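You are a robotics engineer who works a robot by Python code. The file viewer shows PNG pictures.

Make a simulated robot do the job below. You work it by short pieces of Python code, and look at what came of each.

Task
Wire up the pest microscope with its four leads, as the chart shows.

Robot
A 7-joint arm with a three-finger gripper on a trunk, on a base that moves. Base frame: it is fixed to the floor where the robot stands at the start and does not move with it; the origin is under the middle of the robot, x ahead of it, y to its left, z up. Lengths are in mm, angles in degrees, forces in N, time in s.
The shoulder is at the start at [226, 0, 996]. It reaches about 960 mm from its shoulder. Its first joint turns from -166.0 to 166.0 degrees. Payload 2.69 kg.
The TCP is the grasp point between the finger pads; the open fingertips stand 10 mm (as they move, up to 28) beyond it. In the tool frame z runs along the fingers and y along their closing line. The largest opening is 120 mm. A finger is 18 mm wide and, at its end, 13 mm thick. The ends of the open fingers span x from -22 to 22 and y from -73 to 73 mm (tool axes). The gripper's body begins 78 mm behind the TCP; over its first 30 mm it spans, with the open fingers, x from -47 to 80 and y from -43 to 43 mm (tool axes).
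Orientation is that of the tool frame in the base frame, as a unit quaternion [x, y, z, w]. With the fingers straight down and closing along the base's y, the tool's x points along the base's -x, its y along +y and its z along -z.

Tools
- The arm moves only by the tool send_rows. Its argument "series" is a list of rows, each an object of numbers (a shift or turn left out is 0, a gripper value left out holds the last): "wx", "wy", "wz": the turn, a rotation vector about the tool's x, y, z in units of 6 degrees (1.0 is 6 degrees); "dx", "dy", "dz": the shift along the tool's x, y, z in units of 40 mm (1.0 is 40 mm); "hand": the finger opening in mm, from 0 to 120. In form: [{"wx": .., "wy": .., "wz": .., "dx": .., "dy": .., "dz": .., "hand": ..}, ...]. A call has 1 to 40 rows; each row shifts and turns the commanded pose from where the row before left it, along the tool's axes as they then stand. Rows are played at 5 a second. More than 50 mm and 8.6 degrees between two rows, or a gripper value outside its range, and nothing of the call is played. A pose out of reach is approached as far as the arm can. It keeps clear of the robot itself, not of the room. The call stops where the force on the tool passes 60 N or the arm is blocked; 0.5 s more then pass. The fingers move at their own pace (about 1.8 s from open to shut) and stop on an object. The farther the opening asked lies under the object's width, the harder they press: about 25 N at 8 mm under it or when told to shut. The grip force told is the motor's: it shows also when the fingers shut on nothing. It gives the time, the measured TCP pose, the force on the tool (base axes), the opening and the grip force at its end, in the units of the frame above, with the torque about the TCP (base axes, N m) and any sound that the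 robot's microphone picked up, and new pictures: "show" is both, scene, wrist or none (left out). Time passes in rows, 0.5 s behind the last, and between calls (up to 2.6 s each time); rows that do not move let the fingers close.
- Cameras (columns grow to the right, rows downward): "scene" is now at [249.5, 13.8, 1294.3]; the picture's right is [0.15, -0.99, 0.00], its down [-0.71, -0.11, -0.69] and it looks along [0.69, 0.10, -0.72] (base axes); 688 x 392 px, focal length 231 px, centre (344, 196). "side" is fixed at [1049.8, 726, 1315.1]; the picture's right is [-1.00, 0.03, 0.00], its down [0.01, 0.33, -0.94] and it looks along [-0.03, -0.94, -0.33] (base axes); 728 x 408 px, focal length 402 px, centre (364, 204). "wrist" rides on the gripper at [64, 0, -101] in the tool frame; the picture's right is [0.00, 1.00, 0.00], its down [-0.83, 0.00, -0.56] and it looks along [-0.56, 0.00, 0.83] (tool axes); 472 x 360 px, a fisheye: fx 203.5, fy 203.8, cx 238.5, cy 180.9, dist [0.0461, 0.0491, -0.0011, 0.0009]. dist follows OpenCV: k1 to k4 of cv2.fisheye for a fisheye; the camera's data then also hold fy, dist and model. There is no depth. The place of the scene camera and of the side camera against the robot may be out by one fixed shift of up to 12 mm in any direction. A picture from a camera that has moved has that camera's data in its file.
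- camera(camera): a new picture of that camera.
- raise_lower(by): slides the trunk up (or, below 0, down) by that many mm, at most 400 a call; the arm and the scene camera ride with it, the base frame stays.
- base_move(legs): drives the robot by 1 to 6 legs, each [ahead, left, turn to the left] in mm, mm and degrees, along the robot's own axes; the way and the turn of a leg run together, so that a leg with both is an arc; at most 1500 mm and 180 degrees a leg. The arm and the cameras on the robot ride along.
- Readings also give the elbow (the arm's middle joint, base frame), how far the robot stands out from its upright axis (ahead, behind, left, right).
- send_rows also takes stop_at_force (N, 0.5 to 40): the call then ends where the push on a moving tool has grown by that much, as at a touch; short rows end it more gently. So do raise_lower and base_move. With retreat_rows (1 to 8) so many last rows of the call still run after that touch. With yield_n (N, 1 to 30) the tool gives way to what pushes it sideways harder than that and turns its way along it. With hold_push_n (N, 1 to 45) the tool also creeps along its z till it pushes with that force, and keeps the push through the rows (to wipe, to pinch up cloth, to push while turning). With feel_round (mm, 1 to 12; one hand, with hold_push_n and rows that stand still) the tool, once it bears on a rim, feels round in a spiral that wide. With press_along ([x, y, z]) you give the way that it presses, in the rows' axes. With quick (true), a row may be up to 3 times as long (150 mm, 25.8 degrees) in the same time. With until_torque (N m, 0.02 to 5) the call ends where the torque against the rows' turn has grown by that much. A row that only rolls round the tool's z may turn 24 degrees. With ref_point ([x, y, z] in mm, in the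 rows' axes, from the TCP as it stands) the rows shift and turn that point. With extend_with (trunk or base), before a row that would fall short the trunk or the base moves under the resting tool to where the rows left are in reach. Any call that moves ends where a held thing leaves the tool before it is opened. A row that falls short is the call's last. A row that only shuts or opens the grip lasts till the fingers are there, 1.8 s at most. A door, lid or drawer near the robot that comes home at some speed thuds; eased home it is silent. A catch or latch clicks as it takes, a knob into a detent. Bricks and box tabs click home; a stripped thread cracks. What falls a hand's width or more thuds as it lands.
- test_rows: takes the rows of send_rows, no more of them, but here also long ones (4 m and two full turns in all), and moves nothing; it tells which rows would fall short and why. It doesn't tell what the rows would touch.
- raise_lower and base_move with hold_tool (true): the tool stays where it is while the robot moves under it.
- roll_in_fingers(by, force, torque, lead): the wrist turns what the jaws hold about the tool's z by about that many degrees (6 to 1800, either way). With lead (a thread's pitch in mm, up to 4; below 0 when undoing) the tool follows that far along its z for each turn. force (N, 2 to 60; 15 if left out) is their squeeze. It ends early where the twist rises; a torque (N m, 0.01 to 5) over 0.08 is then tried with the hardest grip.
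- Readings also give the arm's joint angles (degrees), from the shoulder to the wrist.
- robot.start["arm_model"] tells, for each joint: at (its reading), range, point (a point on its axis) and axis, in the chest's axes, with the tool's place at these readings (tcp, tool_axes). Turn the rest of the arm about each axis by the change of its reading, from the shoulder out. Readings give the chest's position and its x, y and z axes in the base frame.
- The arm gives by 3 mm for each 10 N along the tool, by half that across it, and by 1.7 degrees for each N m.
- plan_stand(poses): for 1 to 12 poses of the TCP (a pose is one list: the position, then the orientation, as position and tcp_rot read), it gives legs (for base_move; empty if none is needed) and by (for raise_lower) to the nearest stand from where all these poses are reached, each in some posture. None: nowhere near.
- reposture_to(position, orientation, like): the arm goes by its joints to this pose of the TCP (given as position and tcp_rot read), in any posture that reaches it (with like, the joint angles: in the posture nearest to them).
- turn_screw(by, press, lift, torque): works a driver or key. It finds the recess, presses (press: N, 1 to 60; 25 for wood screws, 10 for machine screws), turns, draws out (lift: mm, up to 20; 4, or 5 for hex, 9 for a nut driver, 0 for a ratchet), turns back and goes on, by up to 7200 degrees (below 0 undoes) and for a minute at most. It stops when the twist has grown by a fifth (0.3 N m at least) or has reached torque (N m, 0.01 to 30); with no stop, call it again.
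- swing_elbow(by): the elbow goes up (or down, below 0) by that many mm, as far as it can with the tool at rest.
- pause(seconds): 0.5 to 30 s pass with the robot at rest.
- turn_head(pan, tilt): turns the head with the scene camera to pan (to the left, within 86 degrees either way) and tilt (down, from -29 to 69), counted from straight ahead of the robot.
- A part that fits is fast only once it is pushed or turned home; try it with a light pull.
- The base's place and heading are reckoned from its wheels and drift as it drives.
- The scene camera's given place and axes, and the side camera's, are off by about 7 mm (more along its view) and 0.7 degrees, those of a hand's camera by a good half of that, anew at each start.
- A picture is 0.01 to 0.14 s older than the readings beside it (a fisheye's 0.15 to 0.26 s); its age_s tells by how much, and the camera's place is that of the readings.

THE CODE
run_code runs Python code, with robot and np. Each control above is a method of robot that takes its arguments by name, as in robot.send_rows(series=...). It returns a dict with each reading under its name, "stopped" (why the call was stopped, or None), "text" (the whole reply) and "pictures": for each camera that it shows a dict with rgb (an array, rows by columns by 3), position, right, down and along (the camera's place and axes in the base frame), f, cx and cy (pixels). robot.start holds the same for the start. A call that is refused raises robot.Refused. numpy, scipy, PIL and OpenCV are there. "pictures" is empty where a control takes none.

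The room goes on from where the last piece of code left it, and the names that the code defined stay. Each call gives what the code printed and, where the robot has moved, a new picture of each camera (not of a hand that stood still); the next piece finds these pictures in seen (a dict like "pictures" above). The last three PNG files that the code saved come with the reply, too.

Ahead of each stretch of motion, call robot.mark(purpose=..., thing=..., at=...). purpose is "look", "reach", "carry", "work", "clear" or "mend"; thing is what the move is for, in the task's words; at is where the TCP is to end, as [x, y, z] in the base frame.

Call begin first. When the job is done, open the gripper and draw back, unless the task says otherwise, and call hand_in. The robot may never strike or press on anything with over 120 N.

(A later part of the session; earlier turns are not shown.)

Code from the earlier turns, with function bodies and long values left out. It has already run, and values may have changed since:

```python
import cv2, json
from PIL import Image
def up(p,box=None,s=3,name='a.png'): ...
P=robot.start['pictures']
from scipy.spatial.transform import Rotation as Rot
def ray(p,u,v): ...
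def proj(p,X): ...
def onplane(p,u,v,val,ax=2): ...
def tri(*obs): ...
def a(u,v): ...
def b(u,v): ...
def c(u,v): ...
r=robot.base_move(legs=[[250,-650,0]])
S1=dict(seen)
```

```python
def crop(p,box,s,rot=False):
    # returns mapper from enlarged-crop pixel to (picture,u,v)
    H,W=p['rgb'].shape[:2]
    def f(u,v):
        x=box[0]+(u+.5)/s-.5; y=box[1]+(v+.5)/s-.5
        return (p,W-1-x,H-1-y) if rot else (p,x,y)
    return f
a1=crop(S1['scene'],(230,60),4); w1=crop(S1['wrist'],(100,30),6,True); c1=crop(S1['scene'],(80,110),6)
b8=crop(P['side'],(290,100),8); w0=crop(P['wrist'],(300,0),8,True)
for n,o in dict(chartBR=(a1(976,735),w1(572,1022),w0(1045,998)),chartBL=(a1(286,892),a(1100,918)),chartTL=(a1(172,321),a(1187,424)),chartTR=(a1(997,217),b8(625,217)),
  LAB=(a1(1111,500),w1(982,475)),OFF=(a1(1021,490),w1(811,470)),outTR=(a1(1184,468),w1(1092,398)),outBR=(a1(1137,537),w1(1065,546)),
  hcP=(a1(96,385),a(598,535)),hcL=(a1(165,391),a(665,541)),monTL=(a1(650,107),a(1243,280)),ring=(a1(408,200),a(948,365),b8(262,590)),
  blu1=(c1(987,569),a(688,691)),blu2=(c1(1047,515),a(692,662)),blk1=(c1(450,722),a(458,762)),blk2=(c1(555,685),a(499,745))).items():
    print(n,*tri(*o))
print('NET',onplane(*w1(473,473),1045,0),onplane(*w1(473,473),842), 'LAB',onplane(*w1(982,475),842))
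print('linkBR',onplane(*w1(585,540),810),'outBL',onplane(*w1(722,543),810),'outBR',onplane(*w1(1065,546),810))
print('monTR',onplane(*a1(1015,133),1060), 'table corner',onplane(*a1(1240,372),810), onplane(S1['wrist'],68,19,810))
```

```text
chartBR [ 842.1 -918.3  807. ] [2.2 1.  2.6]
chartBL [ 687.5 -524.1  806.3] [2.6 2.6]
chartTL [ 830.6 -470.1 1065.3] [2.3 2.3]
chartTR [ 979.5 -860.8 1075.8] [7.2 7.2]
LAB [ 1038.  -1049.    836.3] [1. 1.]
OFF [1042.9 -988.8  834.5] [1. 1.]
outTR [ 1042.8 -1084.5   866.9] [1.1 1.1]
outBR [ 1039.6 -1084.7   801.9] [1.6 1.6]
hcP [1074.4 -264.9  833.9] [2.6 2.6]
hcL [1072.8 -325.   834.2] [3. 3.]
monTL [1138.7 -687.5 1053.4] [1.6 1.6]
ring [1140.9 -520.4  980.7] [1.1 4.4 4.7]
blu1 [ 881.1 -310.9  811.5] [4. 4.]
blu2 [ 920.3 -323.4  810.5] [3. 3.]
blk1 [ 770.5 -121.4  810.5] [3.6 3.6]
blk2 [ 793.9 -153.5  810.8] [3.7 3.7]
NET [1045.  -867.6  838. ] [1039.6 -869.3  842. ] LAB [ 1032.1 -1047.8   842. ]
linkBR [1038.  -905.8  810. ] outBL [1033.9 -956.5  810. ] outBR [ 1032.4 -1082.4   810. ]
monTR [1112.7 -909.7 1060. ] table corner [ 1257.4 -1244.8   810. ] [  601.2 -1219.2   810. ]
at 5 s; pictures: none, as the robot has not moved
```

```python
from scipy.spatial.transform import Slerp
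from scipy.optimize import least_squares
AM=robot.start['arm_model']
AX=np.array(AM['axis'],float);AX/=np.linalg.norm(AX,axis=1)[:,None];PT=np.array(AM['point'],float);Q0=np.array(AM['at']);RNG=np.array(AM['range'])
TA=np.array(AM['tool_axes']).T
last=r
def fk(q,st=None):
    st=st or last
    R=np.eye(3);t=np.zeros(3);pts=[]
    for i in range(7):
        pts.append(R@PT[i]+t)
        Ri=Rot.from_rotvec(AX[i]*np.radians(q[i]-Q0[i])).as_matrix()
        t=R@(PT[i]-Ri@PT[i])+t;R=R@Ri
    C=np.array(st['chest axes']).T;c0=np.array(st['chest position'])
    return C@(R@np.array(AM['tcp'])+t)+c0,C@R@TA,np.array(pts)@C.T+c0
def ik(p,R,q0,st=None,w=0.02,ez=None):
    def f(q):
        a,b,pts=fk(q,st)
        e=[a-p,Rot.from_matrix(R.T@b).as_rotvec()*300,w*(q-q0)]
        if ez is not None: e.append([0.02*(pts[3][2]-ez)])
        return np.concatenate(e)
    s=least_squares(f,np.clip(q0,RNG[:,0]+1.1,RNG[:,1]-1.1),bounds=(RNG[:,0]+1,RNG[:,1]-1))
    a,b,pts=fk(s.x,st)
    return s.x,np.linalg.norm(a-p),np.degrees(Rot.from_matrix(R.T@b).magnitude()),pts
def pose(st=None):
    st=st or last
    return np.array(st['position'],float),Rot.from_quat(st['tcp_rot']).as_matrix()
def Rz(a): return Rot.from_euler('z',a,degrees=True).as_matrix()
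def Ry(a): return Rot.from_euler('y',a,degrees=True).as_matrix()
def Rx(a): return Rot.from_euler('x',a,degrees=True).as_matrix()
RD=np.diag([-1.,1,-1])
def Rdown(head,pitch=0,roll=0):
    # tool -x heads to 'head'; pitch>0: fingers point ahead, hand leans back; roll about the heading line
    return Rz(head)@Rx(roll)@Ry(-pitch)@RD
def unit(v): v=np.asarray(v,float); return v/np.linalg.norm(v)
def mkpath(wps,start=None,v=38,w=7.0,blend=40,ease=True):
    # wps: list of (pos,R[,hand]); returns poses on a corner-rounded path
    p0,R0=start or pose()
    Ps=[p0]+[np.array(x[0],float) for x in wps];Rs=[R0]+[x[1] for x in wps]
    cost=[max(np.linalg.norm(Ps[i+1]-Ps[i])/v,np.degrees(Rot.from_matrix(Rs[i].T@Rs[i+1]).magnitude())/w,1e-3) for i in range(len(wps))]
    T=np.concatenate([[0],np.cumsum(cost)]);sl=Slerp(T,Rot.from_matrix(np.array(Rs)));Ps=np.array(Ps)
    lin=lambda t:np.stack([np.interp(t,T,Ps[:,k]) for k in range(3)],-1)
    n=int(np.ceil(T[-1]))+(2 if ease else 0);n=max(n,1)
    wts=np.ones(n)
    if ease and n>=4: wts[0]=wts[-1]=.3;wts[1]=wts[-2]=.7
    ts=np.cumsum(wts)/wts.sum()*T[-1];ts[-1]=T[-1]
    out=[]
    for t in ts:
        h=min(blend/v,t,T[-1]-t)
        tt=np.clip(t+np.linspace(-h,h,9),0,T[-1])
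        i=min(np.searchsorted(T,t-1e-9)-1,len(wps)-1);i=max(i,0)
        out.append((lin(tt).mean(0),sl(tt).mean().as_matrix(),wps[i][2] if len(wps[i])>2 else None))
    return out
def torows(path,start=None):
    p,R=start or pose();rows=[]
    for x in path:
        d=R.T@(x[0]-p)/40;wv=np.degrees(Rot.from_matrix(R.T@x[1]).as_rotvec())/6
        row=dict(dx=d[0],dy=d[1],dz=d[2],wx=wv[0],wy=wv[1],wz=wv[2]);row={k:round(float(z),5) for k,z in row.items()}
        if len(x)>2 and x[2] is not None: row['hand']=float(x[2])
        rows.append(row);p,R=x[0],x[1]
    return rows
def brief(r):
    p,R=pose(r)
    print('t',r['clock'],'stop',r['stopped'],'p',p,'head/pitch/roll',(Rot.from_matrix(R@RD).as_euler('ZYX',degrees=True)*[1,-1,1]),'F',r['force'],'M',r['moment'],'w',r['grip_width'],r['gripper_force'])
    print('  q',r['joint angles'],'elbow',r['elbow'],'chest',r['chest position'])
    known=('clock','position','tcp_rot','force:','moment','grip_width','gripper_force','joint angles','elbow','trunk travel','robot x','stands out','chest','head pan')
    for l in r['text'].split('\n'):
        if not l.startswith(known): print('  >',l)
def send(rows,**k):
    global last
    last=robot.send_rows(series=rows,**k);brief(last);return last
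def go(wps,v=38,w=7.0,blend=40,ease=True,tail=0,**k):
    path=mkpath(wps,v=v,w=w,blend=blend,ease=ease)
    return send(torows(path)+[{'dx':0}]*tail,**k)
def sim(path,q=None,st=None,every=3):
    q=np.array(q if q is not None else last['joint angles'],float)
    for i,x in enumerate(path):
        q,e,er,pts=ik(x[0],x[1],q,st)
        if i%every==0 or i==len(path)-1: print(i,'p',x[0],'q',q.round(0),'err %.1f %.1f'%(e,er),'elb',pts[3].round(0),'wr',pts[5].round(0))
    return q
print(fk(np.array(last['joint angles']))[0],last['position'],last['tcp_rot'])
# chart frame
BL=np.array([687.5,-524,806]);BR=np.array([842,-918,806]);TL=np.array([830.6,-470,1065.3])
ew=unit(BR-BL);eu=unit(TL-BL-ew*((TL-BL)@ew));en=np.cross(ew,eu)
print('ew',ew.round(3).tolist(),'eu',eu.round(3).tolist(),'en',en.round(3).tolist(),np.linalg.norm(TL-BL),(TL-BL)@ew)
TR=TL+(BR-BL);print(TR,proj(S1['scene'],TR),a1(997,217)[1:],proj(P['side'],TR),b8(625,217)[1:])
TM=(TL+TR)/2
def Rchart(phi,sgn):
    z=-eu*np.cos(np.radians(phi))+ew*np.sin(np.radians(phi));x=sgn*(ew*np.cos(np.radians(phi))+eu*np.sin(np.radians(phi)))
    return np.column_stack([x,np.cross(z,x),z])
for phi in (0,15,30):
  for sgn in (1,-1):
    Rg=Rchart(phi,sgn);G=TM-eu*20
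    print('phi',phi,sgn)
    pa=mkpath([((760,-900,1150),Slerp([0,1],Rot.from_matrix([pose()[1],Rg]))(.4).as_matrix()),(G+eu*70,Rg),(G,Rg)]);q=sim(pa,every=100)
    sim(mkpath([(G+[-60,-480,15],Rg)],start=(G,Rg)),q,every=100)
up(S1['scene'],(480,100,688,392),4,'a.png');up(np.rot90(S1['wrist']['rgb'],2),(272,60,472,360),4,'b.png')
```

```text
[ 754.3 -979.9  998.9] [753.8, -978.2, 999.4] [0.01, 1.0, 0.002, 0.0]
ew [0.365, -0.931, 0.0] eu [0.473, 0.185, 0.861] en [-0.802, -0.314, 0.508] 301.04833498958266 1.9681743246051124
[ 985.1 -864.  1065.3] [479.2 113.9] (478.875, 113.875) [366.9 131. ] (367.6875, 126.6875)
phi 0 1
0 p [ 754.1 -974.8 1006. ] q [ 101.  102.  -61.  105.  111. -114.   10.] err 0.0 0.0 elb [  431. -1004.  1086.] wr [ 756. -977. 1241.]
20 p [ 898.4 -670.7 1048.1] q [  47.  123.  -88.   89.  135. -114.  -66.] err 35.9 6.9 elb [ 697. -858. 1193.] wr [ 984. -640. 1228.]
0 p [ 897.  -681.8 1048.4] q [  49.  123.  -87.   89.  134. -114.  -67.] err 36.7 7.0 elb [ 691. -864. 1193.] wr [ 982. -651. 1228.]
14 p [  838.4 -1150.7  1063.1] q [  50.  123. -146.   27.  123. -114. -157.] err 11.3 0.5 elb [ 684. -892. 1167.] wr [  954. -1114.  1261.]
phi 0 -1
0 p [ 754.2 -973.2 1009. ] q [ 101.  102.  -61.  105.  111. -114.   14.] err 0.0 0.0 elb [  431. -1003.  1089.] wr [ 756. -971. 1244.]
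16 p [ 898.4 -670.7 1048.1] q [  47.  123.  -88.   89.  135. -114.  114.] err 35.9 6.9 elb [ 697. -858. 1193.] wr [ 984. -640. 1228.]
0 p [ 897.  -681.8 1048.4] q [  49.  123.  -87.   89.  134. -114.  113.] err 36.7 7.0 elb [ 691. -864. 1193.] wr [ 982. -651. 1228.]
14 p [  838.4 -1150.7  1063.1] q [  50.  123. -146.   27.  123. -114.   23.] err 11.3 0.5 elb [ 684. -892. 1167.] wr [  954. -1114.  1261.]
phi 15 1
0 p [ 754.1 -974.8 1006. ] q [ 101.  102.  -62.  105.  111. -114.   10.] err 0.0 0.0 elb [  431. -1003.  1087.] wr [ 757. -976. 1241.]
20 p [ 898.4 -670.7 1048.1] q [  46.  123.  -86.   96.  123. -114.  -66.] err 50.3 9.6 elb [ 700. -853. 1194.] wr [ 956. -598. 1213.]
0 p [ 897.  -681.8 1048.4] q [  48.  123.  -86.   96.  122. -114.  -67.] err 50.3 9.7 elb [ 694. -859. 1194.] wr [ 955. -609. 1213.]
14 p [  838.4 -1150.7  1063.1] q [  73.  122.  -98.   61.   89. -113. -138.] err 0.0 0.0 elb [ 587. -942. 1183.] wr [  924. -1052.  1259.]
phi 15 -1
0 p [ 754.2 -973.2 1009. ] q [ 101.  102.  -61.  106.  110. -114.   14.] err 0.0 0.0 elb [  430. -1003.  1088.] wr [ 755. -971. 1244.]
16 p [ 898.4 -670.7 1048.1] q [  46.  123.  -86.   96.  123. -114.  114.] err 50.3 9.6 elb [ 700. -853. 1194.] wr [ 956. -598. 1213.]
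0 p [ 897.  -681.8 1048.4] q [  48.  123.  -86.   96.  122. -114.  113.] err 50.3 9.7 elb [ 694. -859. 1194.] wr [ 955. -609. 1213.]
14 p [  838.4 -1150.7  1063.1] q [  73.  122.  -98.   61.   89. -113.   42.] err 0.0 0.0 elb [ 587. -942. 1183.] wr [  924. -1052.  1259.]
phi 30 1
0 p [ 754.1 -975.  1005.6] q [ 101.  102.  -62.  105.  111. -114.   10.] err 0.0 0.0 elb [  431. -1003.  1088.] wr [ 757. -975. 1241.]
21 p [ 898.4 -670.7 1048.1] q [  45.  123.  -86.  103.  111. -114.  -67.] err 64.3 12.5 elb [ 704. -849. 1194.] wr [ 928. -565. 1188.]
0 p [ 897.  -681.8 1048.4] q [  47.  123.  -86.  103.  110. -114.  -68.] err 63.3 12.4 elb [ 697. -856. 1194.] wr [ 927. -576. 1189.]
14 p [  838.4 -1150.7  1063.1] q [  83.  121.  -89.   80.   79. -106. -131.] err 0.0 0.0 elb [ 537. -959. 1182.] wr [  892. -1003.  1239.]
phi 30 -1
0 p [ 754.2 -973.2 1009. ] q [ 101.  102.  -61.  106.  110. -114.   14.] err 0.0 0.0 elb [  430. -1003.  1086.] wr [ 753. -970. 1244.]
16 p [ 898.4 -670.7 1048.1] q [  45.  123.  -86.  103.  111. -114.  113.] err 64.3 12.5 elb [ 704. -849. 1194.] wr [ 928. -565. 1188.]
0 p [ 897.  -681.8 1048.4] q [  47.  123.  -86.  103.  110. -114.  112.] err 63.3 12.4 elb [ 697. -856. 1194.] wr [ 927. -576. 1189.]
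14 p [  838.4 -1150.7  1063.1] q [  83.  121.  -89.   80.   79. -106.   49.] err 0.0 0.0 elb [ 537. -959. 1182.] wr [  892. -1003.  1239.]
at 5 s; pictures: a.png, b.png
```

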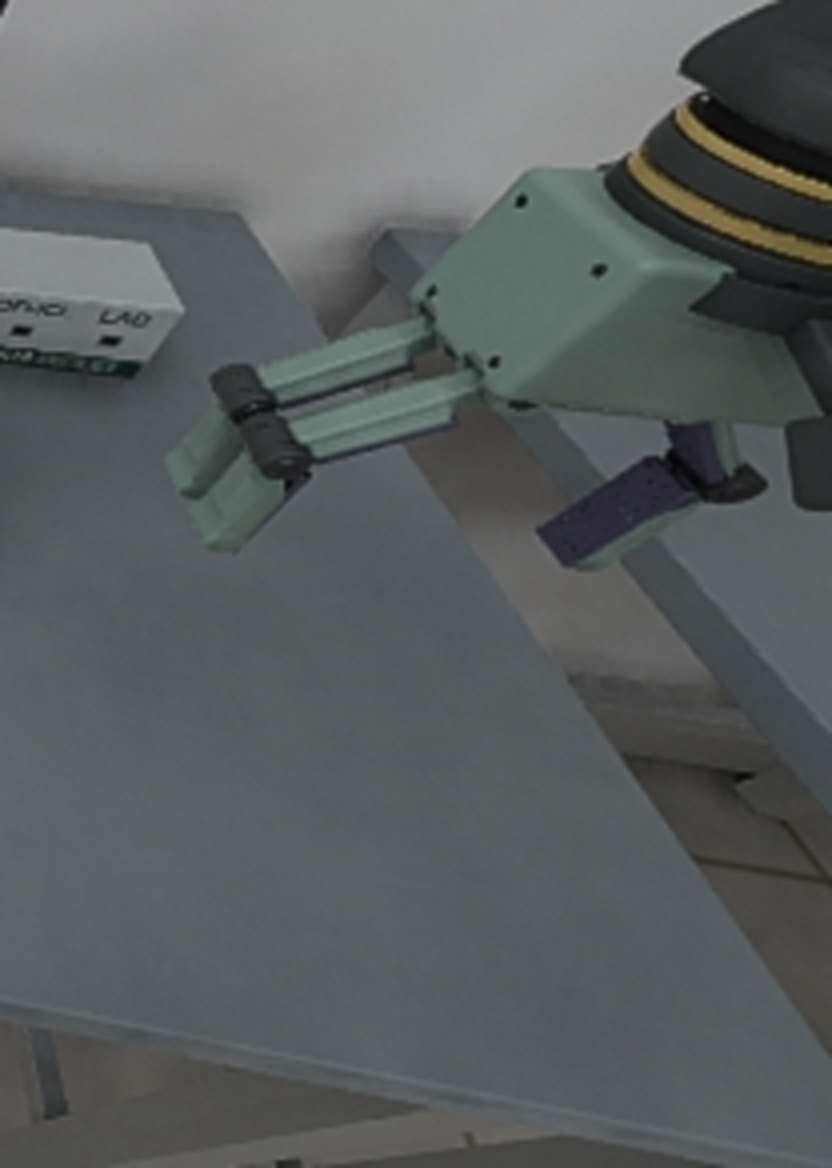

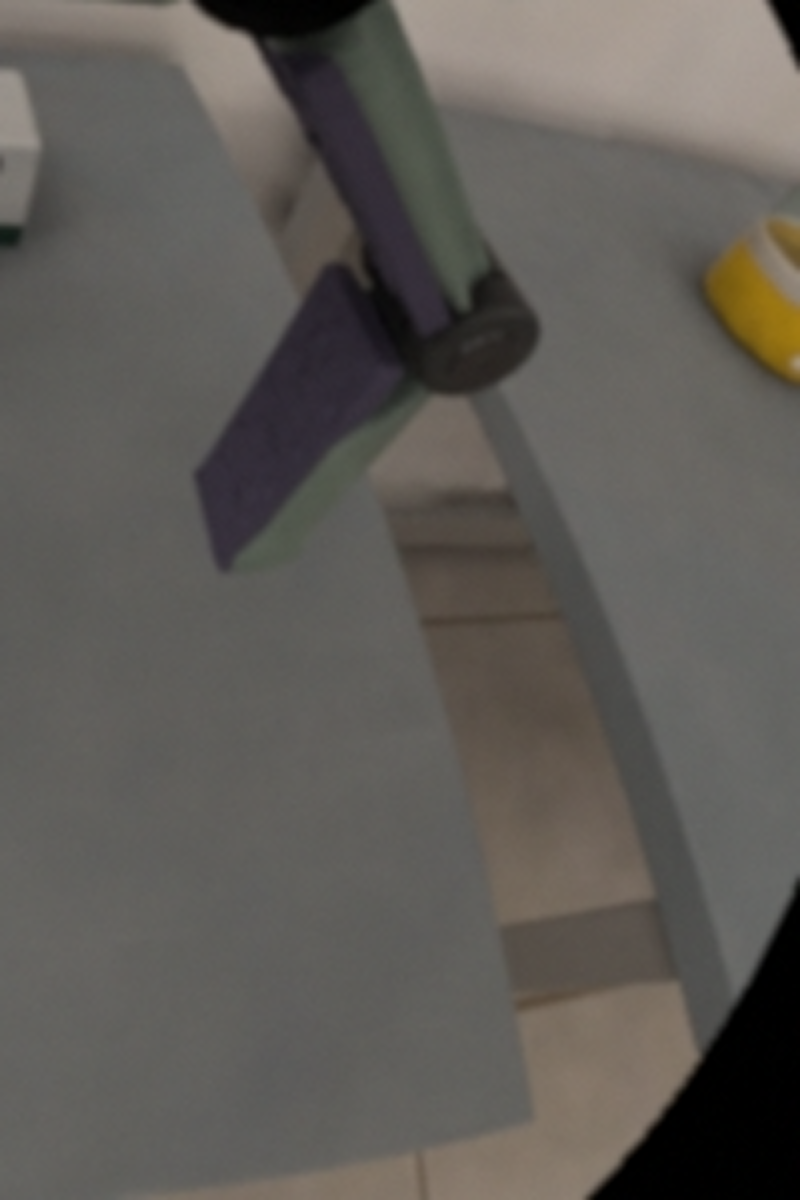

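```python
def swivel(p,R,sh):
    W=p-R[:,2]*235.4;d=W-sh;L=np.linalg.norm(d)
    if L>718: return None
    u=d/L;h=np.sqrt(362**2-(L/2)**2);upv=unit(np.array([0,0,1.])-u*u[2]);rt=np.cross(u,upv);out=[]
    for s in range(-120,121,5):
        E=sh+d/2+h*(upv*np.cos(np.radians(s))+rt*np.sin(np.radians(s)))
        el=np.degrees(np.arcsin((E-sh)[2]/362));j6=np.degrees(np.arccos(unit(W-E)@R[:,2]))
        out.append((s,min(33-el,115-j6),el,j6,E))
    return out
def best(p,R,sh,side=1):
    o=swivel(p,R,sh)
    if o is None: return (-99,0)
    o=[x for x in o if x[0]*side>=0];x=max(o,key=lambda x:x[1]);return (round(x[1],1),x[0])
G=TM-eu*20
for shx,shy in ((470,-654),(400,-654),(470,-450),(470,-350),(470,-800),(400,-800)):
    sh=np.array([shx,shy,1036.])
    print(shx,shy,[(phi,best(G,Rchart(phi,1),sh)[0],best(G+eu*45,Rchart(phi,1),sh)[0],best(G+[-60,-480,15],Rchart(phi,1),sh)[0]) for phi in (-60,-45,-30,0,30,45,60)])
a2=crop(S1['scene'],(480,100),4);w2=crop(S1['wrist'],(272,60),4,True)
print('nb table edge',[onplane(*w2(*uv),805) for uv in ((735,1000),(655,800),(510,410))],[onplane(*a2(*uv),805) for uv in ((390,230),(625,475),(830,680))])
print('own edge',[onplane(*w2(*uv),805) for uv in ((535,1118),(370,470),(178,62))],[onplane(*a2(*uv),805) for uv in ((238,213),(570,680),(830,1050),(0,1000),(830,1160))])
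print('jar',onplane(*w2(725,300),805),onplane(*b8(530,405),805), 'dish',onplane(*b8(880,305),805))
print('nb edge side',onplane(*b8(600,505),805),'own',onplane(*b8(600,543),805))
```

```text
470 -654 [(-60, np.float64(4.4), np.float64(0.4), -99), (-45, np.float64(1.2), np.float64(-4.1), -99), (-30, np.float64(-1.0), np.float64(-5.9), -99), (0, np.float64(-4.9), np.float64(-8.1), np.float64(1.7)), (30, np.float64(-7.7), np.float64(-9.6), np.float64(8.0)), (45, np.float64(-7.9), np.float64(-10.6), np.float64(12.6)), (60, np.float64(-9.9), np.float64(-11.2), np.float64(17.2))]
400 -654 [(-60, np.float64(-4.2), np.float64(-10.3), -99), (-45, np.float64(-7.6), np.float64(-15.9), -99), (-30, np.float64(-7.2), np.float64(-17.0), -99), (0, np.float64(-5.4), np.float64(-7.9), -99), (30, np.float64(-5.3), np.float64(-7.0), np.float64(9.6)), (45, np.float64(-6.2), np.float64(-7.1), np.float64(13.4)), (60, np.float64(-5.8), np.float64(-6.8), np.float64(17.9))]
470 -450 [(-60, np.float64(-24.3), np.float64(-31.5), -99), (-45, np.float64(-19.4), np.float64(-28.1), -99), (-30, np.float64(-10.0), np.float64(-18.8), -99), (0, np.float64(-4.9), np.float64(-8.0), -99), (30, np.float64(-2.6), np.float64(-4.8), -99), (45, np.float64(-1.9), np.float64(-3.7), np.float64(28.7)), (60, np.float64(-2.5), np.float64(-3.6), np.float64(36.9))]
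470 -350 [(-60, -99, -99, -99), (-45, -99, -99, -99), (-30, np.float64(-22.6), -99, -99), (0, np.float64(-2.7), np.float64(-4.9), -99), (30, np.float64(1.6), np.float64(-1.1), -99), (45, np.float64(2.4), np.float64(0.3), -99), (60, np.float64(4.2), np.float64(2.0), np.float64(30.5))]
470 -800 [(-60, np.float64(19.1), np.float64(15.3), -99), (-45, np.float64(11.9), np.float64(7.2), np.float64(-32.6)), (-30, np.float64(5.1), np.float64(0.5), np.float64(-15.2)), (0, np.float64(-3.2), np.float64(-7.6), np.float64(-3.8)), (30, np.float64(-7.7), np.float64(-10.4), np.float64(-0.7)), (45, np.float64(-9.2), np.float64(-11.5), np.float64(2.4)), (60, np.float64(-10.2), np.float64(-11.7), np.float64(4.9))]
400 -800 [(-60, np.float64(11.4), np.float64(5.7), -99), (-45, np.float64(4.2), np.float64(-3.6), -99), (-30, np.float64(-0.9), np.float64(-10.6), -99), (0, np.float64(-4.6), np.float64(-12.9), np.float64(-3.1)), (30, np.float64(-5.8), np.float64(-6.3), np.float64(1.4)), (45, np.float64(-6.2), np.float64(-6.2), np.float64(3.5)), (60, np.float64(-6.3), np.float64(-7.0), np.float64(6.2))]
nb table edge [array([  615.9, -1347.9,   805. ]), array([  704.9, -1338.9,   805. ]), array([  921.8, -1358.9,   805. ])] [array([ 1253.4, -1369.4,   805. ]), array([  978.1, -1371.2,   805. ]), array([  831.1, -1376.8,   805. ])]
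own edge [array([  599.9, -1227.9,   805. ]), array([  882.7, -1241. ,   805. ]), array([ 1273.7, -1253.9,   805. ])] [array([ 1263.4, -1248.6,   805. ]), array([  812.4, -1231.8,   805. ]), array([  639.3, -1224.1,   805. ]), array([ 612.3, -871.7,  805. ]), array([  598.1, -1191.3,   805. ])]
jar [ 1036.2 -1672.5   805. ] [ 1017.8 -1761.1   805. ] dish [  691.2 -2201.9   805. ]
nb edge side [  974.8 -1422.2   805. ] own [  978.5 -1315.5   805. ]
at 5 s; pictures: none, as the robot has not moved
```

```python
G=TM-eu*10
for shx in (470,510,550):
  for shy in (-380,-330,-280,-230):
    sh=np.array([shx,shy,1036.])
    print(shx,shy,[(phi,)+tuple(map(float,best(G,Rchart(phi,1),sh)))+(float(best(G+[0,0,12],Rchart(phi,1),sh)[0]),) for phi in (30,38,45)])
# equivalent test at the present base: shift targets by the planned base move
dB=np.array([50,370,40.])
Rg=Rchart(42,1)
pa=mkpath([(G+eu*55-dB+[-30,0,0],Rot.from_rotvec(ew*np.radians(10)).as_matrix()@Rg),(G-dB,Rg)])
print(len(pa),Rg[:,2].tolist(),(Rot.from_rotvec(ew*np.radians(10)).as_matrix()@Rg)[:,2].tolist())
print(robot.test_rows(series=torows(pa))['text'])
```

```text
470 -380 [(30, -1.1, 65.0, -1.9), (38, 0.1, 65.0, -0.5), (45, 0.9, 65.0, 0.4)]
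470 -330 [(30, 1.5, 65.0, 0.7), (38, 1.6, 65.0, 0.8), (45, 2.4, 70.0, 2.0)]
470 -280 [(30, 3.2, 70.0, 2.6), (38, 5.6, 70.0, 4.7), (45, 6.1, 70.0, 5.3)]
470 -230 [(30, 6.1, 70.0, 5.3), (38, 7.6, 75.0, 7.2), (45, 10.0, 75.0, 9.2)]
510 -380 [(30, -1.5, 65.0, -2.3), (38, -0.5, 65.0, -1.1), (45, 0.1, 65.0, -0.5)]
510 -330 [(30, 0.2, 65.0, -0.6), (38, 0.5, 65.0, -0.1), (45, 1.7, 70.0, 1.2)]
510 -280 [(30, 2.9, 70.0, 2.2), (38, 4.6, 70.0, 3.8), (45, 5.3, 70.0, 4.5)]
510 -230 [(30, 5.0, 70.0, 4.1), (38, 7.0, 75.0, 6.6), (45, 9.4, 75.0, 8.5)]
550 -380 [(30, -1.6, 65.0, -2.5), (38, -0.9, 65.0, -1.6), (45, -0.5, 65.0, -1.1)]
550 -330 [(30, -0.8, 65.0, -1.6), (38, 0.1, 70.0, -0.5), (45, 1.2, 70.0, 0.7)]
550 -280 [(30, 2.8, 70.0, 2.1), (38, 3.9, 70.0, 3.1), (45, 4.6, 70.0, 3.8)]
550 -230 [(30, 4.0, 70.0, 3.2), (38, 6.9, 75.0, 6.4), (45, 8.8, 75.0, 8.0)]
22 [-0.10720171478969331, -0.7607742890019421, -0.6401017681117109] [0.001618927654269926, -0.7181022350486621, -0.6959357435075211]
would fall short: row 7, 8, 9, 10, 11, 12, 13, 14, 15, 16, 17, 18, 19 (row 7: the arm would meet the robot's body; short by 6.0 mm and 7.0 degrees; another posture of the arm reaches the last pose; with extend_with the robot looks for a place from which the rows are in reach)
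at 5 s; pictures: scene, wrist, side
```

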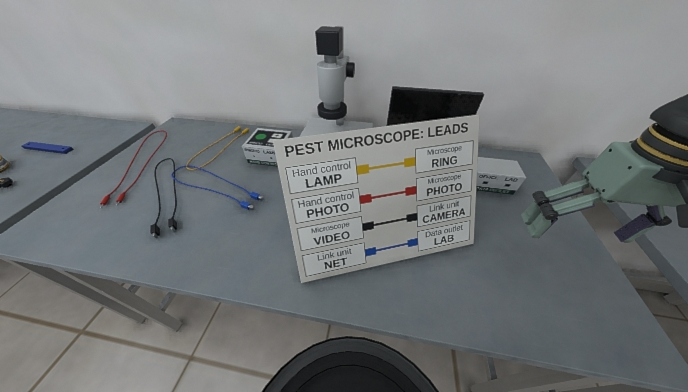

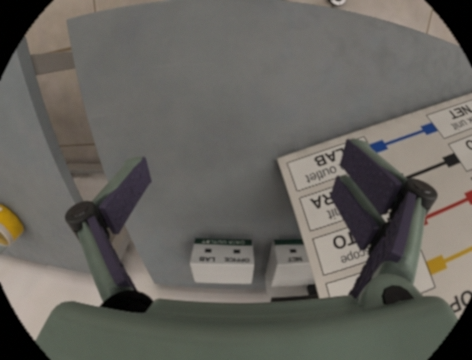

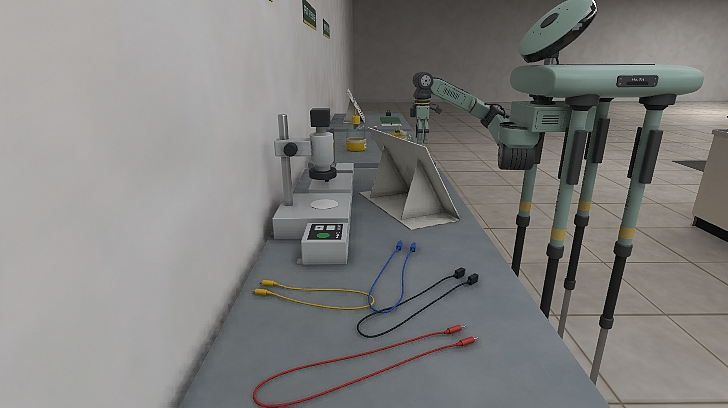

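```python
def rv(ax,a): return Rot.from_rotvec(unit(ax)*np.radians(a)).as_matrix()
for dB in ([0,420,40],[0,460,40],[-40,420,40],[40,460,40]):
  for phi in (35,45):
    dB=np.array(dB,float);Rg=Rchart(phi,1)
    pa=mkpath([(G+eu*50-dB,rv(ew,15)@Rg),(G-dB,Rg),(G-dB+[-20,-20,12],Rg)],blend=10)
    print(dB,phi,len(pa),robot.test_rows(series=torows(pa))['text'][:200])
```

```text
[  0. 420.  40.] 35 23 would fall short: row 8, 9, 10, 11, 12, 13, 14, 15, 16, 17, 18, 19 (row 8: the arm would meet the robot's body; short by 8.0 mm and 5.0 degrees; another posture of the arm reaches the last pose; with 
[  0. 420.  40.] 45 23 would fall short: row 7, 8, 9, 10, 11, 12, 13, 14, 15, 16, 17, 18, 19 (row 7: the arm would meet the robot's body; short by 8.0 mm and 5.0 degrees; another posture of the arm reaches the last pose; wi
[  0. 460.  40.] 35 23 would fall short: row 8, 9, 10, 11, 12, 13, 14, 15, 16, 17, 18, 19, 22, 23 (row 8: the arm would meet the robot's body; short by 3.0 mm and 2.0 degrees; another posture of the arm reaches the last pos
[  0. 460.  40.] 45 23 would fall short: row 7, 8, 9, 10, 11, 12, 13, 14, 15, 16, 17, 18, 19 (row 7: the arm would meet the robot's body; short by 5.0 mm and 3.0 degrees; another posture of the arm reaches the last pose; wi
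[-40. 420.  40.] 35 23 would fall short: row 8, 9, 10, 11, 12, 13, 14, 15, 16, 17, 18, 19, 23 (row 8: the arm would meet the robot's body; short by 3.0 mm and 2.0 degrees; another posture of the arm reaches the last pose; w
[-40. 420.  40.] 45 23 would fall short: row 7, 8, 9, 10, 11, 12, 13, 14, 15, 16, 17, 18, 19 (row 7: the arm would meet the robot's body; short by 5.0 mm and 3.0 degrees; another posture of the arm reaches the last pose; wi
[ 40. 460.  40.] 35 23 would fall short: row 8, 9, 10, 11, 12, 13, 14, 15, 16, 17, 18, 19, 20, 21 (row 8: the arm would meet the robot's body; short by 5.0 mm and 3.0 degrees; another posture of the arm reaches the last pos
[ 40. 460.  40.] 45 23 would fall short: row 8, 9, 10, 11, 12, 13, 14, 15, 16, 17, 18, 19 (row 8: the arm would meet the robot's body; short by 11.0 mm and 7.0 degrees; another posture of the arm reaches the last pose; with
at 5 s; pictures: scene, wrist, side
```

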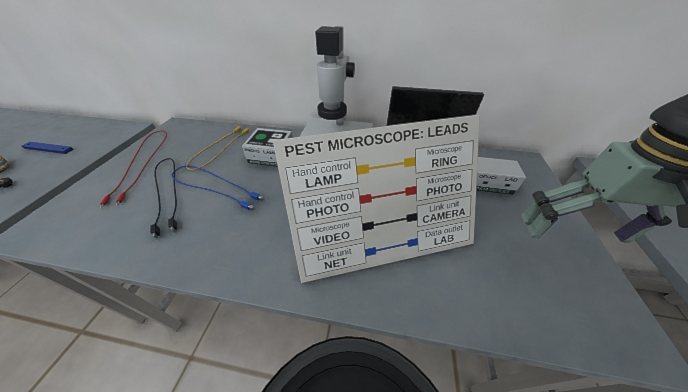

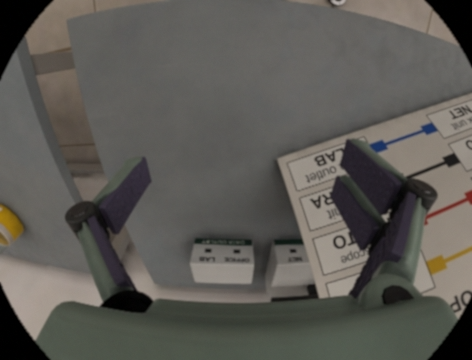

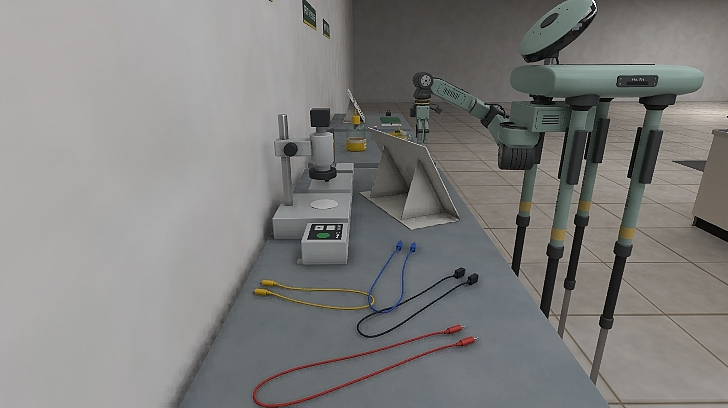

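```python
import re,time
def shoulder(st=None):
    st=st or last
    return np.array(st['chest position'])+100*np.array(st['chest axes'][0])
def need(p,R,sh,side=1):
    o=swivel(p,R,sh)
    if o is None: return None
    o=[x for x in o if x[0]*side>=0 and x[3]<=115]
    if not o: return None
    x=min(o,key=lambda x:x[2]);return round(float(x[2]),1),x[0],(x[4]-sh).round(0)
def test(pa,start=None):
    t=robot.test_rows(series=torows(pa,start))['text']
    m=re.search(r'fall short: row ([\d, ]+)',t)
    return ([int(x) for x in m.group(1).replace(' ','').split(',') if x] if m else []),t
sh=shoulder();p0,R0=pose()
t0=time.time()
for dx,dy in ((284,-325),(400,-300),(500,-200),(550,0),(450,0)):
    pa=[(np.array([sh[0]+dx,sh[1]+dy,900.]),R0)]+[(np.array([sh[0]+dx,sh[1]+dy,z]),R0) for z in range(910,1200,10)]
    pa=[(np.array([p0[0],p0[1],900.]),R0)]+pa
    bad,t=test(pa)
    k=bad[0]-1 if bad else len(pa)-1
    print(dx,dy,'first bad z',pa[k][0][2],need(*pa[k-1],sh),need(*pa[k],sh),t[t.find('('):][:120])
print(time.time()-t0)
```

```text
284 -325 first bad z 1080.0 (28.4, 85, array([ -51., -314.,  172.])) (29.2, 85, array([ -48., -312.,  177.])) (row 20: the arm would meet the robot's body; short by 5.0 mm and 0.0 degrees; no clear posture reaches the last pose fr
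400 -300 first bad z 1100.0 (29.7, 85, array([  71., -306.,  179.])) (33.2, 80, array([  67., -295.,  198.])) (row 22: the arm would meet the robot's body; short by 13.0 mm and 0.0 degrees; no clear posture reaches the last pose f
500 -200 first bad z 1150.0 (39.8, 70, array([ 170., -220.,  232.])) (42.3, 65, array([ 169., -208.,  244.])) (row 27: joint 2, 6 at its end (1 is at the shoulder); short by 13.0 mm and 1.0 degrees; no clear posture reaches the la
550 0 first bad z 1140.0 (36.6, 75, array([ 254., -141.,  216.])) (39.2, 70, array([ 248., -131.,  229.])) (row 26: joint 2, 6 at its end (1 is at the shoulder); short by 5.0 mm and 0.0 degrees; no clear posture reaches the las
450 0 first bad z 1160.0 (43.2, 70, array([ 178., -194.,  248.])) (43.9, 70, array([ 179., -190.,  251.])) (row 28: joint 2, 6 at its end (1 is at the shoulder); short by 13.0 mm and 1.0 degrees; no clear posture reaches the la
2.5470693111419678
at 5 s; pictures: scene, wrist, side
```

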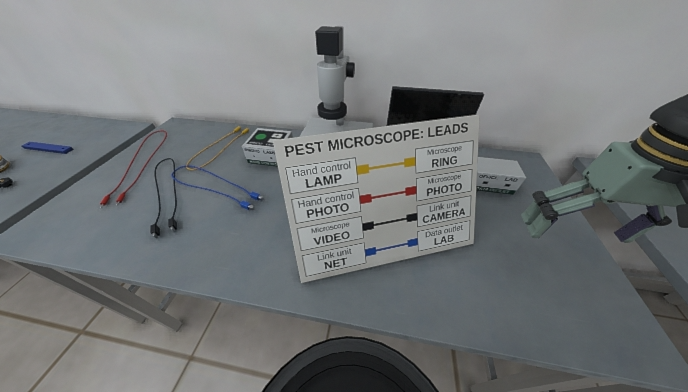

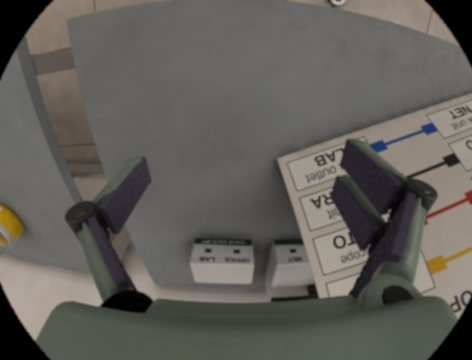

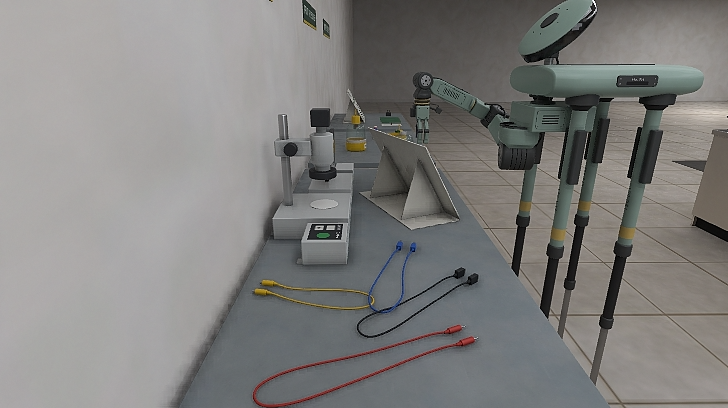

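```python
sh=shoulder()+[0,0,40]
dB=np.array([0,420,0.]);Rg=Rchart(42,1)
pa=mkpath([(G+eu*50-dB,rv(ew,15)@Rg),(G-dB,Rg),(G-dB+[-20,-20,12],Rg)],blend=10)
bad,t=test(pa);print(t)
for i,x in enumerate(pa):
    print(i+1,x[0],need(x[0],x[1],sh),'BAD' if i+1 in bad else '')
for sgn in (1,-1):
  for dB in ([0,420,0],[0,460,0],[-40,420,0]):
    for phi in (35,45):
      Rg=Rchart(phi,sgn);pa=mkpath([(G-dB,Rg)]);bad,t=test(pa);print(sgn,dB,phi,len(pa),bad,need(*pa[-1][:2],sh),t[t.find('('):][:90])
```

```text
would fall short: row 6, 7, 8, 9, 10, 11, 12, 13, 14, 15, 16, 17, 18, 19 (row 6: the arm would meet the robot's body; short by 4.0 mm and 2.0 degrees; another posture of the arm reaches the last pose; with extend_with the robot looks for a place from which the rows are in reach)
1 [ 756.7 -979.9 1001.1] (9.1, 100, array([ -42., -355.,   57.])) 
2 [ 763.4 -983.8 1005. ] (12.9, 95, array([ -37., -351.,   81.])) 
3 [ 773.  -989.5 1010.6] (13.3, 95, array([ -18., -352.,   84.])) 
4 [ 782.6 -995.1 1016.1] (17.1, 90, array([  -7., -346.,  106.])) 
5 [  792.3 -1000.7  1021.7] (20.7, 85, array([   4., -339.,  128.])) 
6 [  801.9 -1006.4  1027.3] (20.9, 85, array([  19., -338.,  129.])) BAD
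7 [  811.5 -1012.   1032.9] (24.4, 80, array([  28., -328.,  149.])) BAD
8 [  821.1 -1017.6  1038.4] (24.5, 80, array([  41., -327.,  150.])) BAD
9 [  830.7 -1023.3  1044. ] (24.5, 80, array([  53., -325.,  150.])) BAD
10 [  840.3 -1028.9  1049.6] (24.5, 80, array([  63., -323.,  150.])) BAD
11 [  849.9 -1034.5  1055.2] (24.6, 80, array([  71., -321.,  151.])) BAD
12 [  859.6 -1040.2  1060.8] (24.6, 80, array([  78., -320.,  151.])) BAD
13 [  869.2 -1045.8  1066.3] (24.6, 80, array([  84., -318.,  151.])) BAD
14 [  878.8 -1051.5  1071.9] (24.6, 80, array([  89., -317.,  151.])) BAD
15 [  888.4 -1057.1  1077.5] (21.5, 85, array([  97., -322.,  133.])) BAD
16 [  898.  -1062.7  1083.1] (18.5, 90, array([ 106., -327.,  115.])) BAD
17 [  907.6 -1068.4  1088.6] (18.5, 90, array([ 107., -326.,  115.])) BAD
18 [  917.2 -1074.   1094.2] (15.6, 95, array([ 114., -329.,   97.])) BAD
19 [  925.2 -1079.5  1097.8] (12.6, 100, array([ 122., -332.,   79.])) BAD
20 [  915.9 -1083.9  1079.9] (13.4, 95, array([ 117., -332.,   84.])) 
21 [  904.8 -1088.4  1060.6] (14.2, 90, array([ 114., -332.,   89.])) 
22 [  890.4 -1101.6  1064.3] (14.3, 90, array([ 101., -336.,   89.])) 
23 [  883.1 -1108.9  1068.7] (14.7, 90, array([  93., -338.,   92.])) 
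1 [0, 420, 0] 35 21 [6, 7, 8, 9, 10, 11, 12, 13, 14, 15, 16, 17, 18, 19, 20, 21] (17.9, 85, array([ 124., -321.,  111.])) (row 6: the arm would meet the robot's body; short by 6.0 mm and 4.0 degrees; another post
1 [0, 420, 0] 45 21 [6, 7, 8, 9, 10, 11, 12, 13, 14, 15, 16, 17, 18, 19, 20] (13.1, 90, array([ 109., -335.,   82.])) (row 6: the arm would meet the robot's body; short by 9.0 mm and 6.0 degrees; another post
1 [0, 460, 0] 35 21 [6, 7, 8, 9, 10, 11, 12, 13, 14, 15, 16, 17, 18, 19, 20, 21] (12.2, 95, array([ 130., -329.,   76.])) (row 6: the arm would meet the robot's body; short by 6.0 mm and 3.0 degrees; another post
1 [0, 460, 0] 45 21 [6, 7, 8, 9, 10, 11, 12, 13, 14, 15, 16, 17, 18, 19, 20, 21] (4.0, 105, array([ 121., -340.,   25.])) (row 6: the arm would meet the robot's body; short by 10.0 mm and 6.0 degrees; another pos
1 [-40, 420, 0] 35 21 [6, 7, 8, 9, 10, 11, 12, 13, 14, 15, 16, 17, 18, 19, 20, 21] (14.9, 90, array([ 167., -308.,   93.])) (row 6: the arm would meet the robot's body; short by 7.0 mm and 4.0 degrees; another post
1 [-40, 420, 0] 45 21 [6, 7, 8, 9, 10, 11, 12, 13, 14, 15, 16, 17, 18, 19, 20, 21] (10.1, 95, array([ 151., -323.,   64.])) (row 6: the arm would meet the robot's body; short by 11.0 mm and 6.0 degrees; another pos
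-1 [0, 420, 0] 35 13 [] (17.9, 85, array([ 124., -321.,  111.])) h
-1 [0, 420, 0] 45 13 [] (13.1, 90, array([ 109., -335.,   82.])) h
-1 [0, 460, 0] 35 13 [] (12.2, 95, array([ 130., -329.,   76.])) h
-1 [0, 460, 0] 45 13 [] (4.0, 105, array([ 121., -340.,   25.])) h
-1 [-40, 420, 0] 35 13 [] (14.9, 90, array([ 167., -308.,   93.])) h
-1 [-40, 420, 0] 45 13 [] (10.1, 95, array([ 151., -323.,   64.])) h
at 5 s; pictures: scene, wrist, side
```

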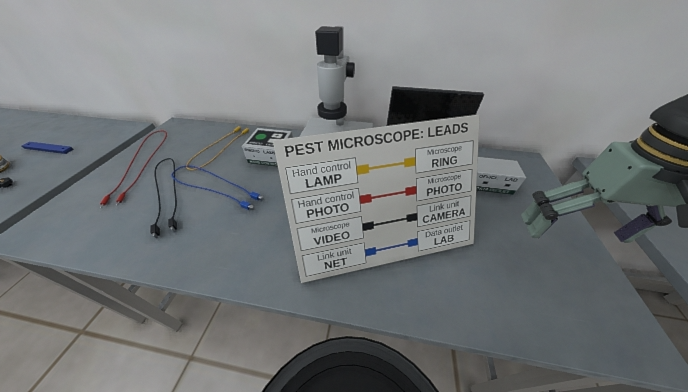

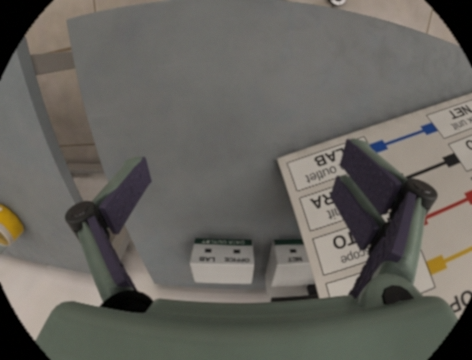

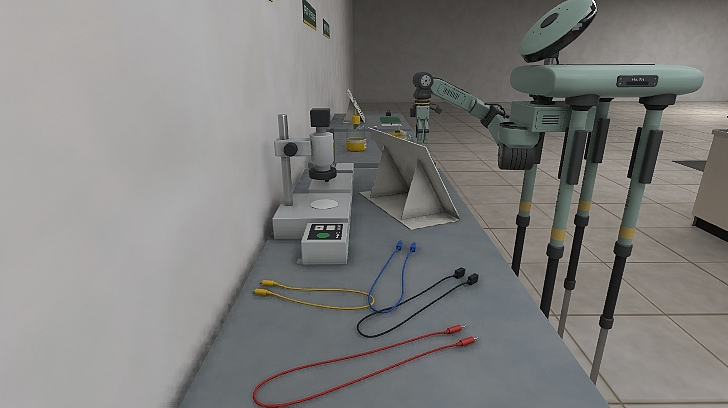

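```python
dB=np.array([-20,430,0.]);Rg=Rchart(32,-1);G=TM-eu*8
p0,R0=pose()
Rpre=rv(ew,14)@Rg
mid=Slerp([0,1],Rot.from_matrix([R0,Rpre]))(.6).as_matrix()
pa=mkpath([(np.array([815,-600,1118])-dB,mid),(G+eu*60-dB,Rpre),(G-dB,Rg),(G-dB+[-20,-20,12],Rg)],blend=10)
bad,t=test(pa);print(t)
if not bad:
    robot.mark(purpose="reach",thing="chart",at=[734,-548,1039])
    last=robot.raise_lower(by=40);brief(last)
    last=robot.base_move(legs=[[-27,430,0]]);brief(last)
```

```text
would fall short: row 7 (row 7: the arm would meet the robot's body; short by 12.0 mm and 3.0 degrees; another posture of the arm reaches the last pose; with extend_with the robot looks for a place from which the rows are in reach)
at 5 s; pictures: scene, wrist, side
```

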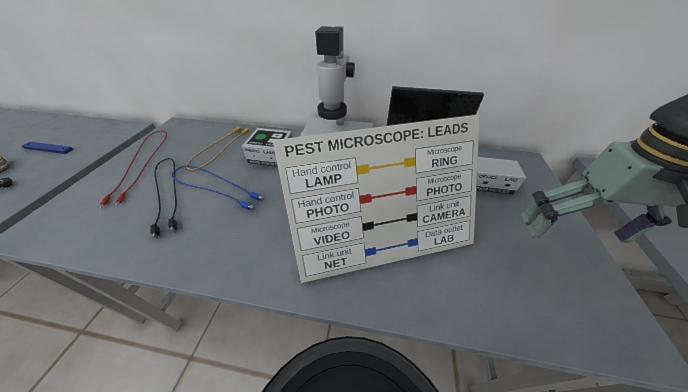

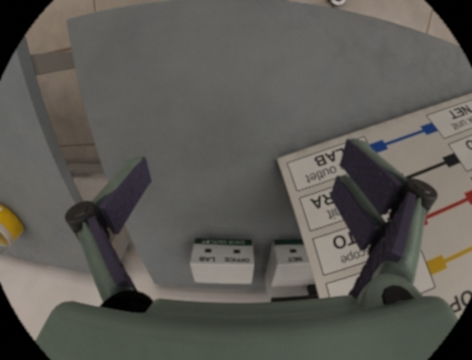

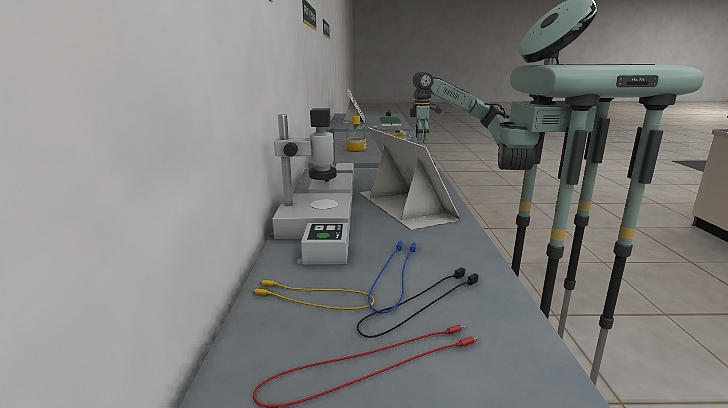

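```python
mid=rv(ew,26)@Rg
pa=mkpath([(np.array([835,-640,1112])-dB,mid),(G+eu*60-dB,Rpre),(G-dB,Rg),(G-dB+[-20,-20,12],Rg)],blend=10)
bad,t=test(pa);print(t)
if not bad:
    robot.mark(purpose="reach",thing="chart",at=[734,-548,1039])
    last=robot.raise_lower(by=40);brief(last)
    last=robot.base_move(legs=[[-27,430,0]]);brief(last)
```

```text
every row is in reach
t 6.5 stop None p [ 753.6 -978.6 1039.8] head/pitch/roll [-1.1  0.1  0.1] F [0.2, -1.0, 0.7] M [0.0, 0.04, -0.01] w 120.1 0.1
  q [100.4, 100.1, -60.9, 105.3, 108.9, -114.5, 11.8] elbow [428.1, -1005.0, 1113.0] chest [369.9, -652.4, 1034.8]
t 10.3 stop None p [ 730.  -569.1 1038.2] head/pitch/roll [-2.5  0.2  0.1] F [0.0, 0.8, -0.5] M [0.01, 0.01, -0.01] w 120.1 0.1
  q [100.4, 100.1, -60.9, 105.3, 108.9, -114.5, 11.8] elbow [407.5, -585.8, 1114.7] chest [354.9, -232.7, 1034.3]
at 10 s; pictures: scene, wrist, side
```

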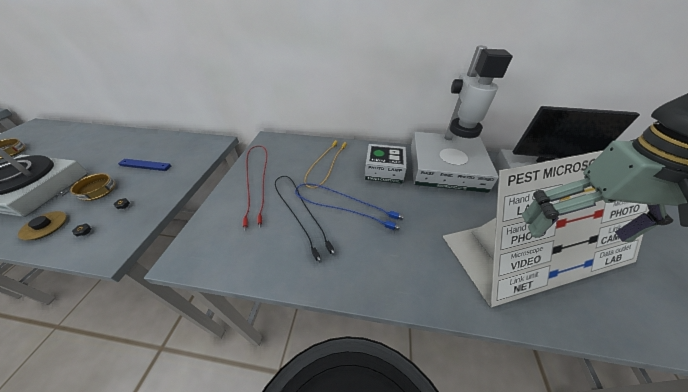

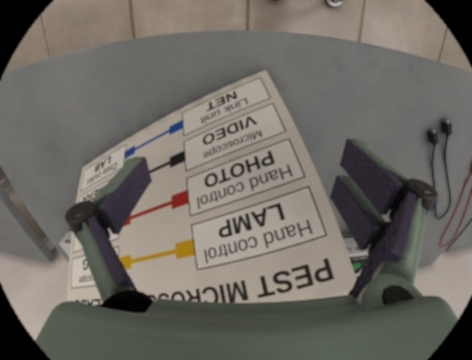

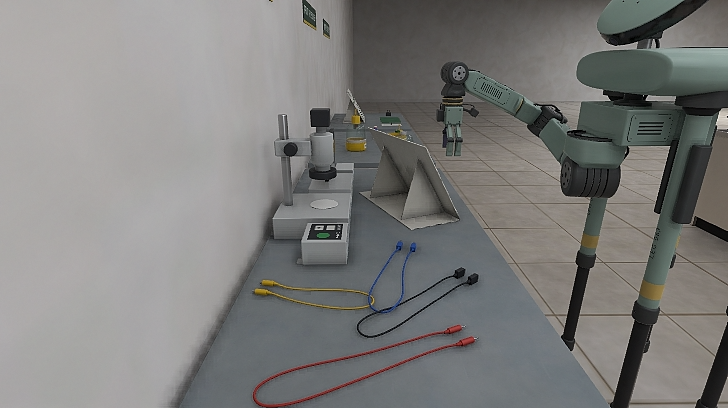

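```python
S2=dict(seen)
def overlay(p,segs=(),pts=(),box=None,s=3,name='a.png',rot=False,gain=1.0):
    H,W=p['rgb'].shape[:2];box=box or (0,0,W,H)
    im=p['rgb']
    if rot: im=np.rot90(im,2)
    im=im[box[1]:box[3],box[0]:box[2]]
    im=cv2.resize(np.ascontiguousarray(im),None,fx=s,fy=s,interpolation=cv2.INTER_CUBIC)
    if gain!=1: im=(255*(im/255.)**(1/gain)).astype(np.uint8)
    def T(X):
        uv=np.atleast_2d(proj(p,X))
        if rot: uv=np.array([W-1,H-1])-uv
        return ((uv-np.array(box[:2])+.5)*s-.5)
    for sg in segs:
        A,B=np.array(sg[0],float),np.array(sg[1],float)
        uv=T(A+(B-A)*np.linspace(0,1,20)[:,None])
        cv2.polylines(im,[np.round(uv*16).astype(np.int32)],False,sg[2] if len(sg)>2 else (0,255,0),1,cv2.LINE_AA,4)
    for X in pts:
        u=T(X)[0];cv2.drawMarker(im,(int(round(u[0])),int(round(u[1]))),(255,0,255),cv2.MARKER_CROSS,9,1)
    Image.fromarray(im).save(name)
ch=[(BL,BR),(BR,TR),(TR,TL),(TL,BL)]
overlay(S2['scene'],ch,[TM],(400,100,688,320),4,'a.png')
overlay(S2['wrist'],ch,[TM],None,3,'b.png',rot=True)
up(S2['scene'],(230,120,510,280),5,'c.png')
```

```text
at 10 s; pictures: a.png, b.png, c.png
```

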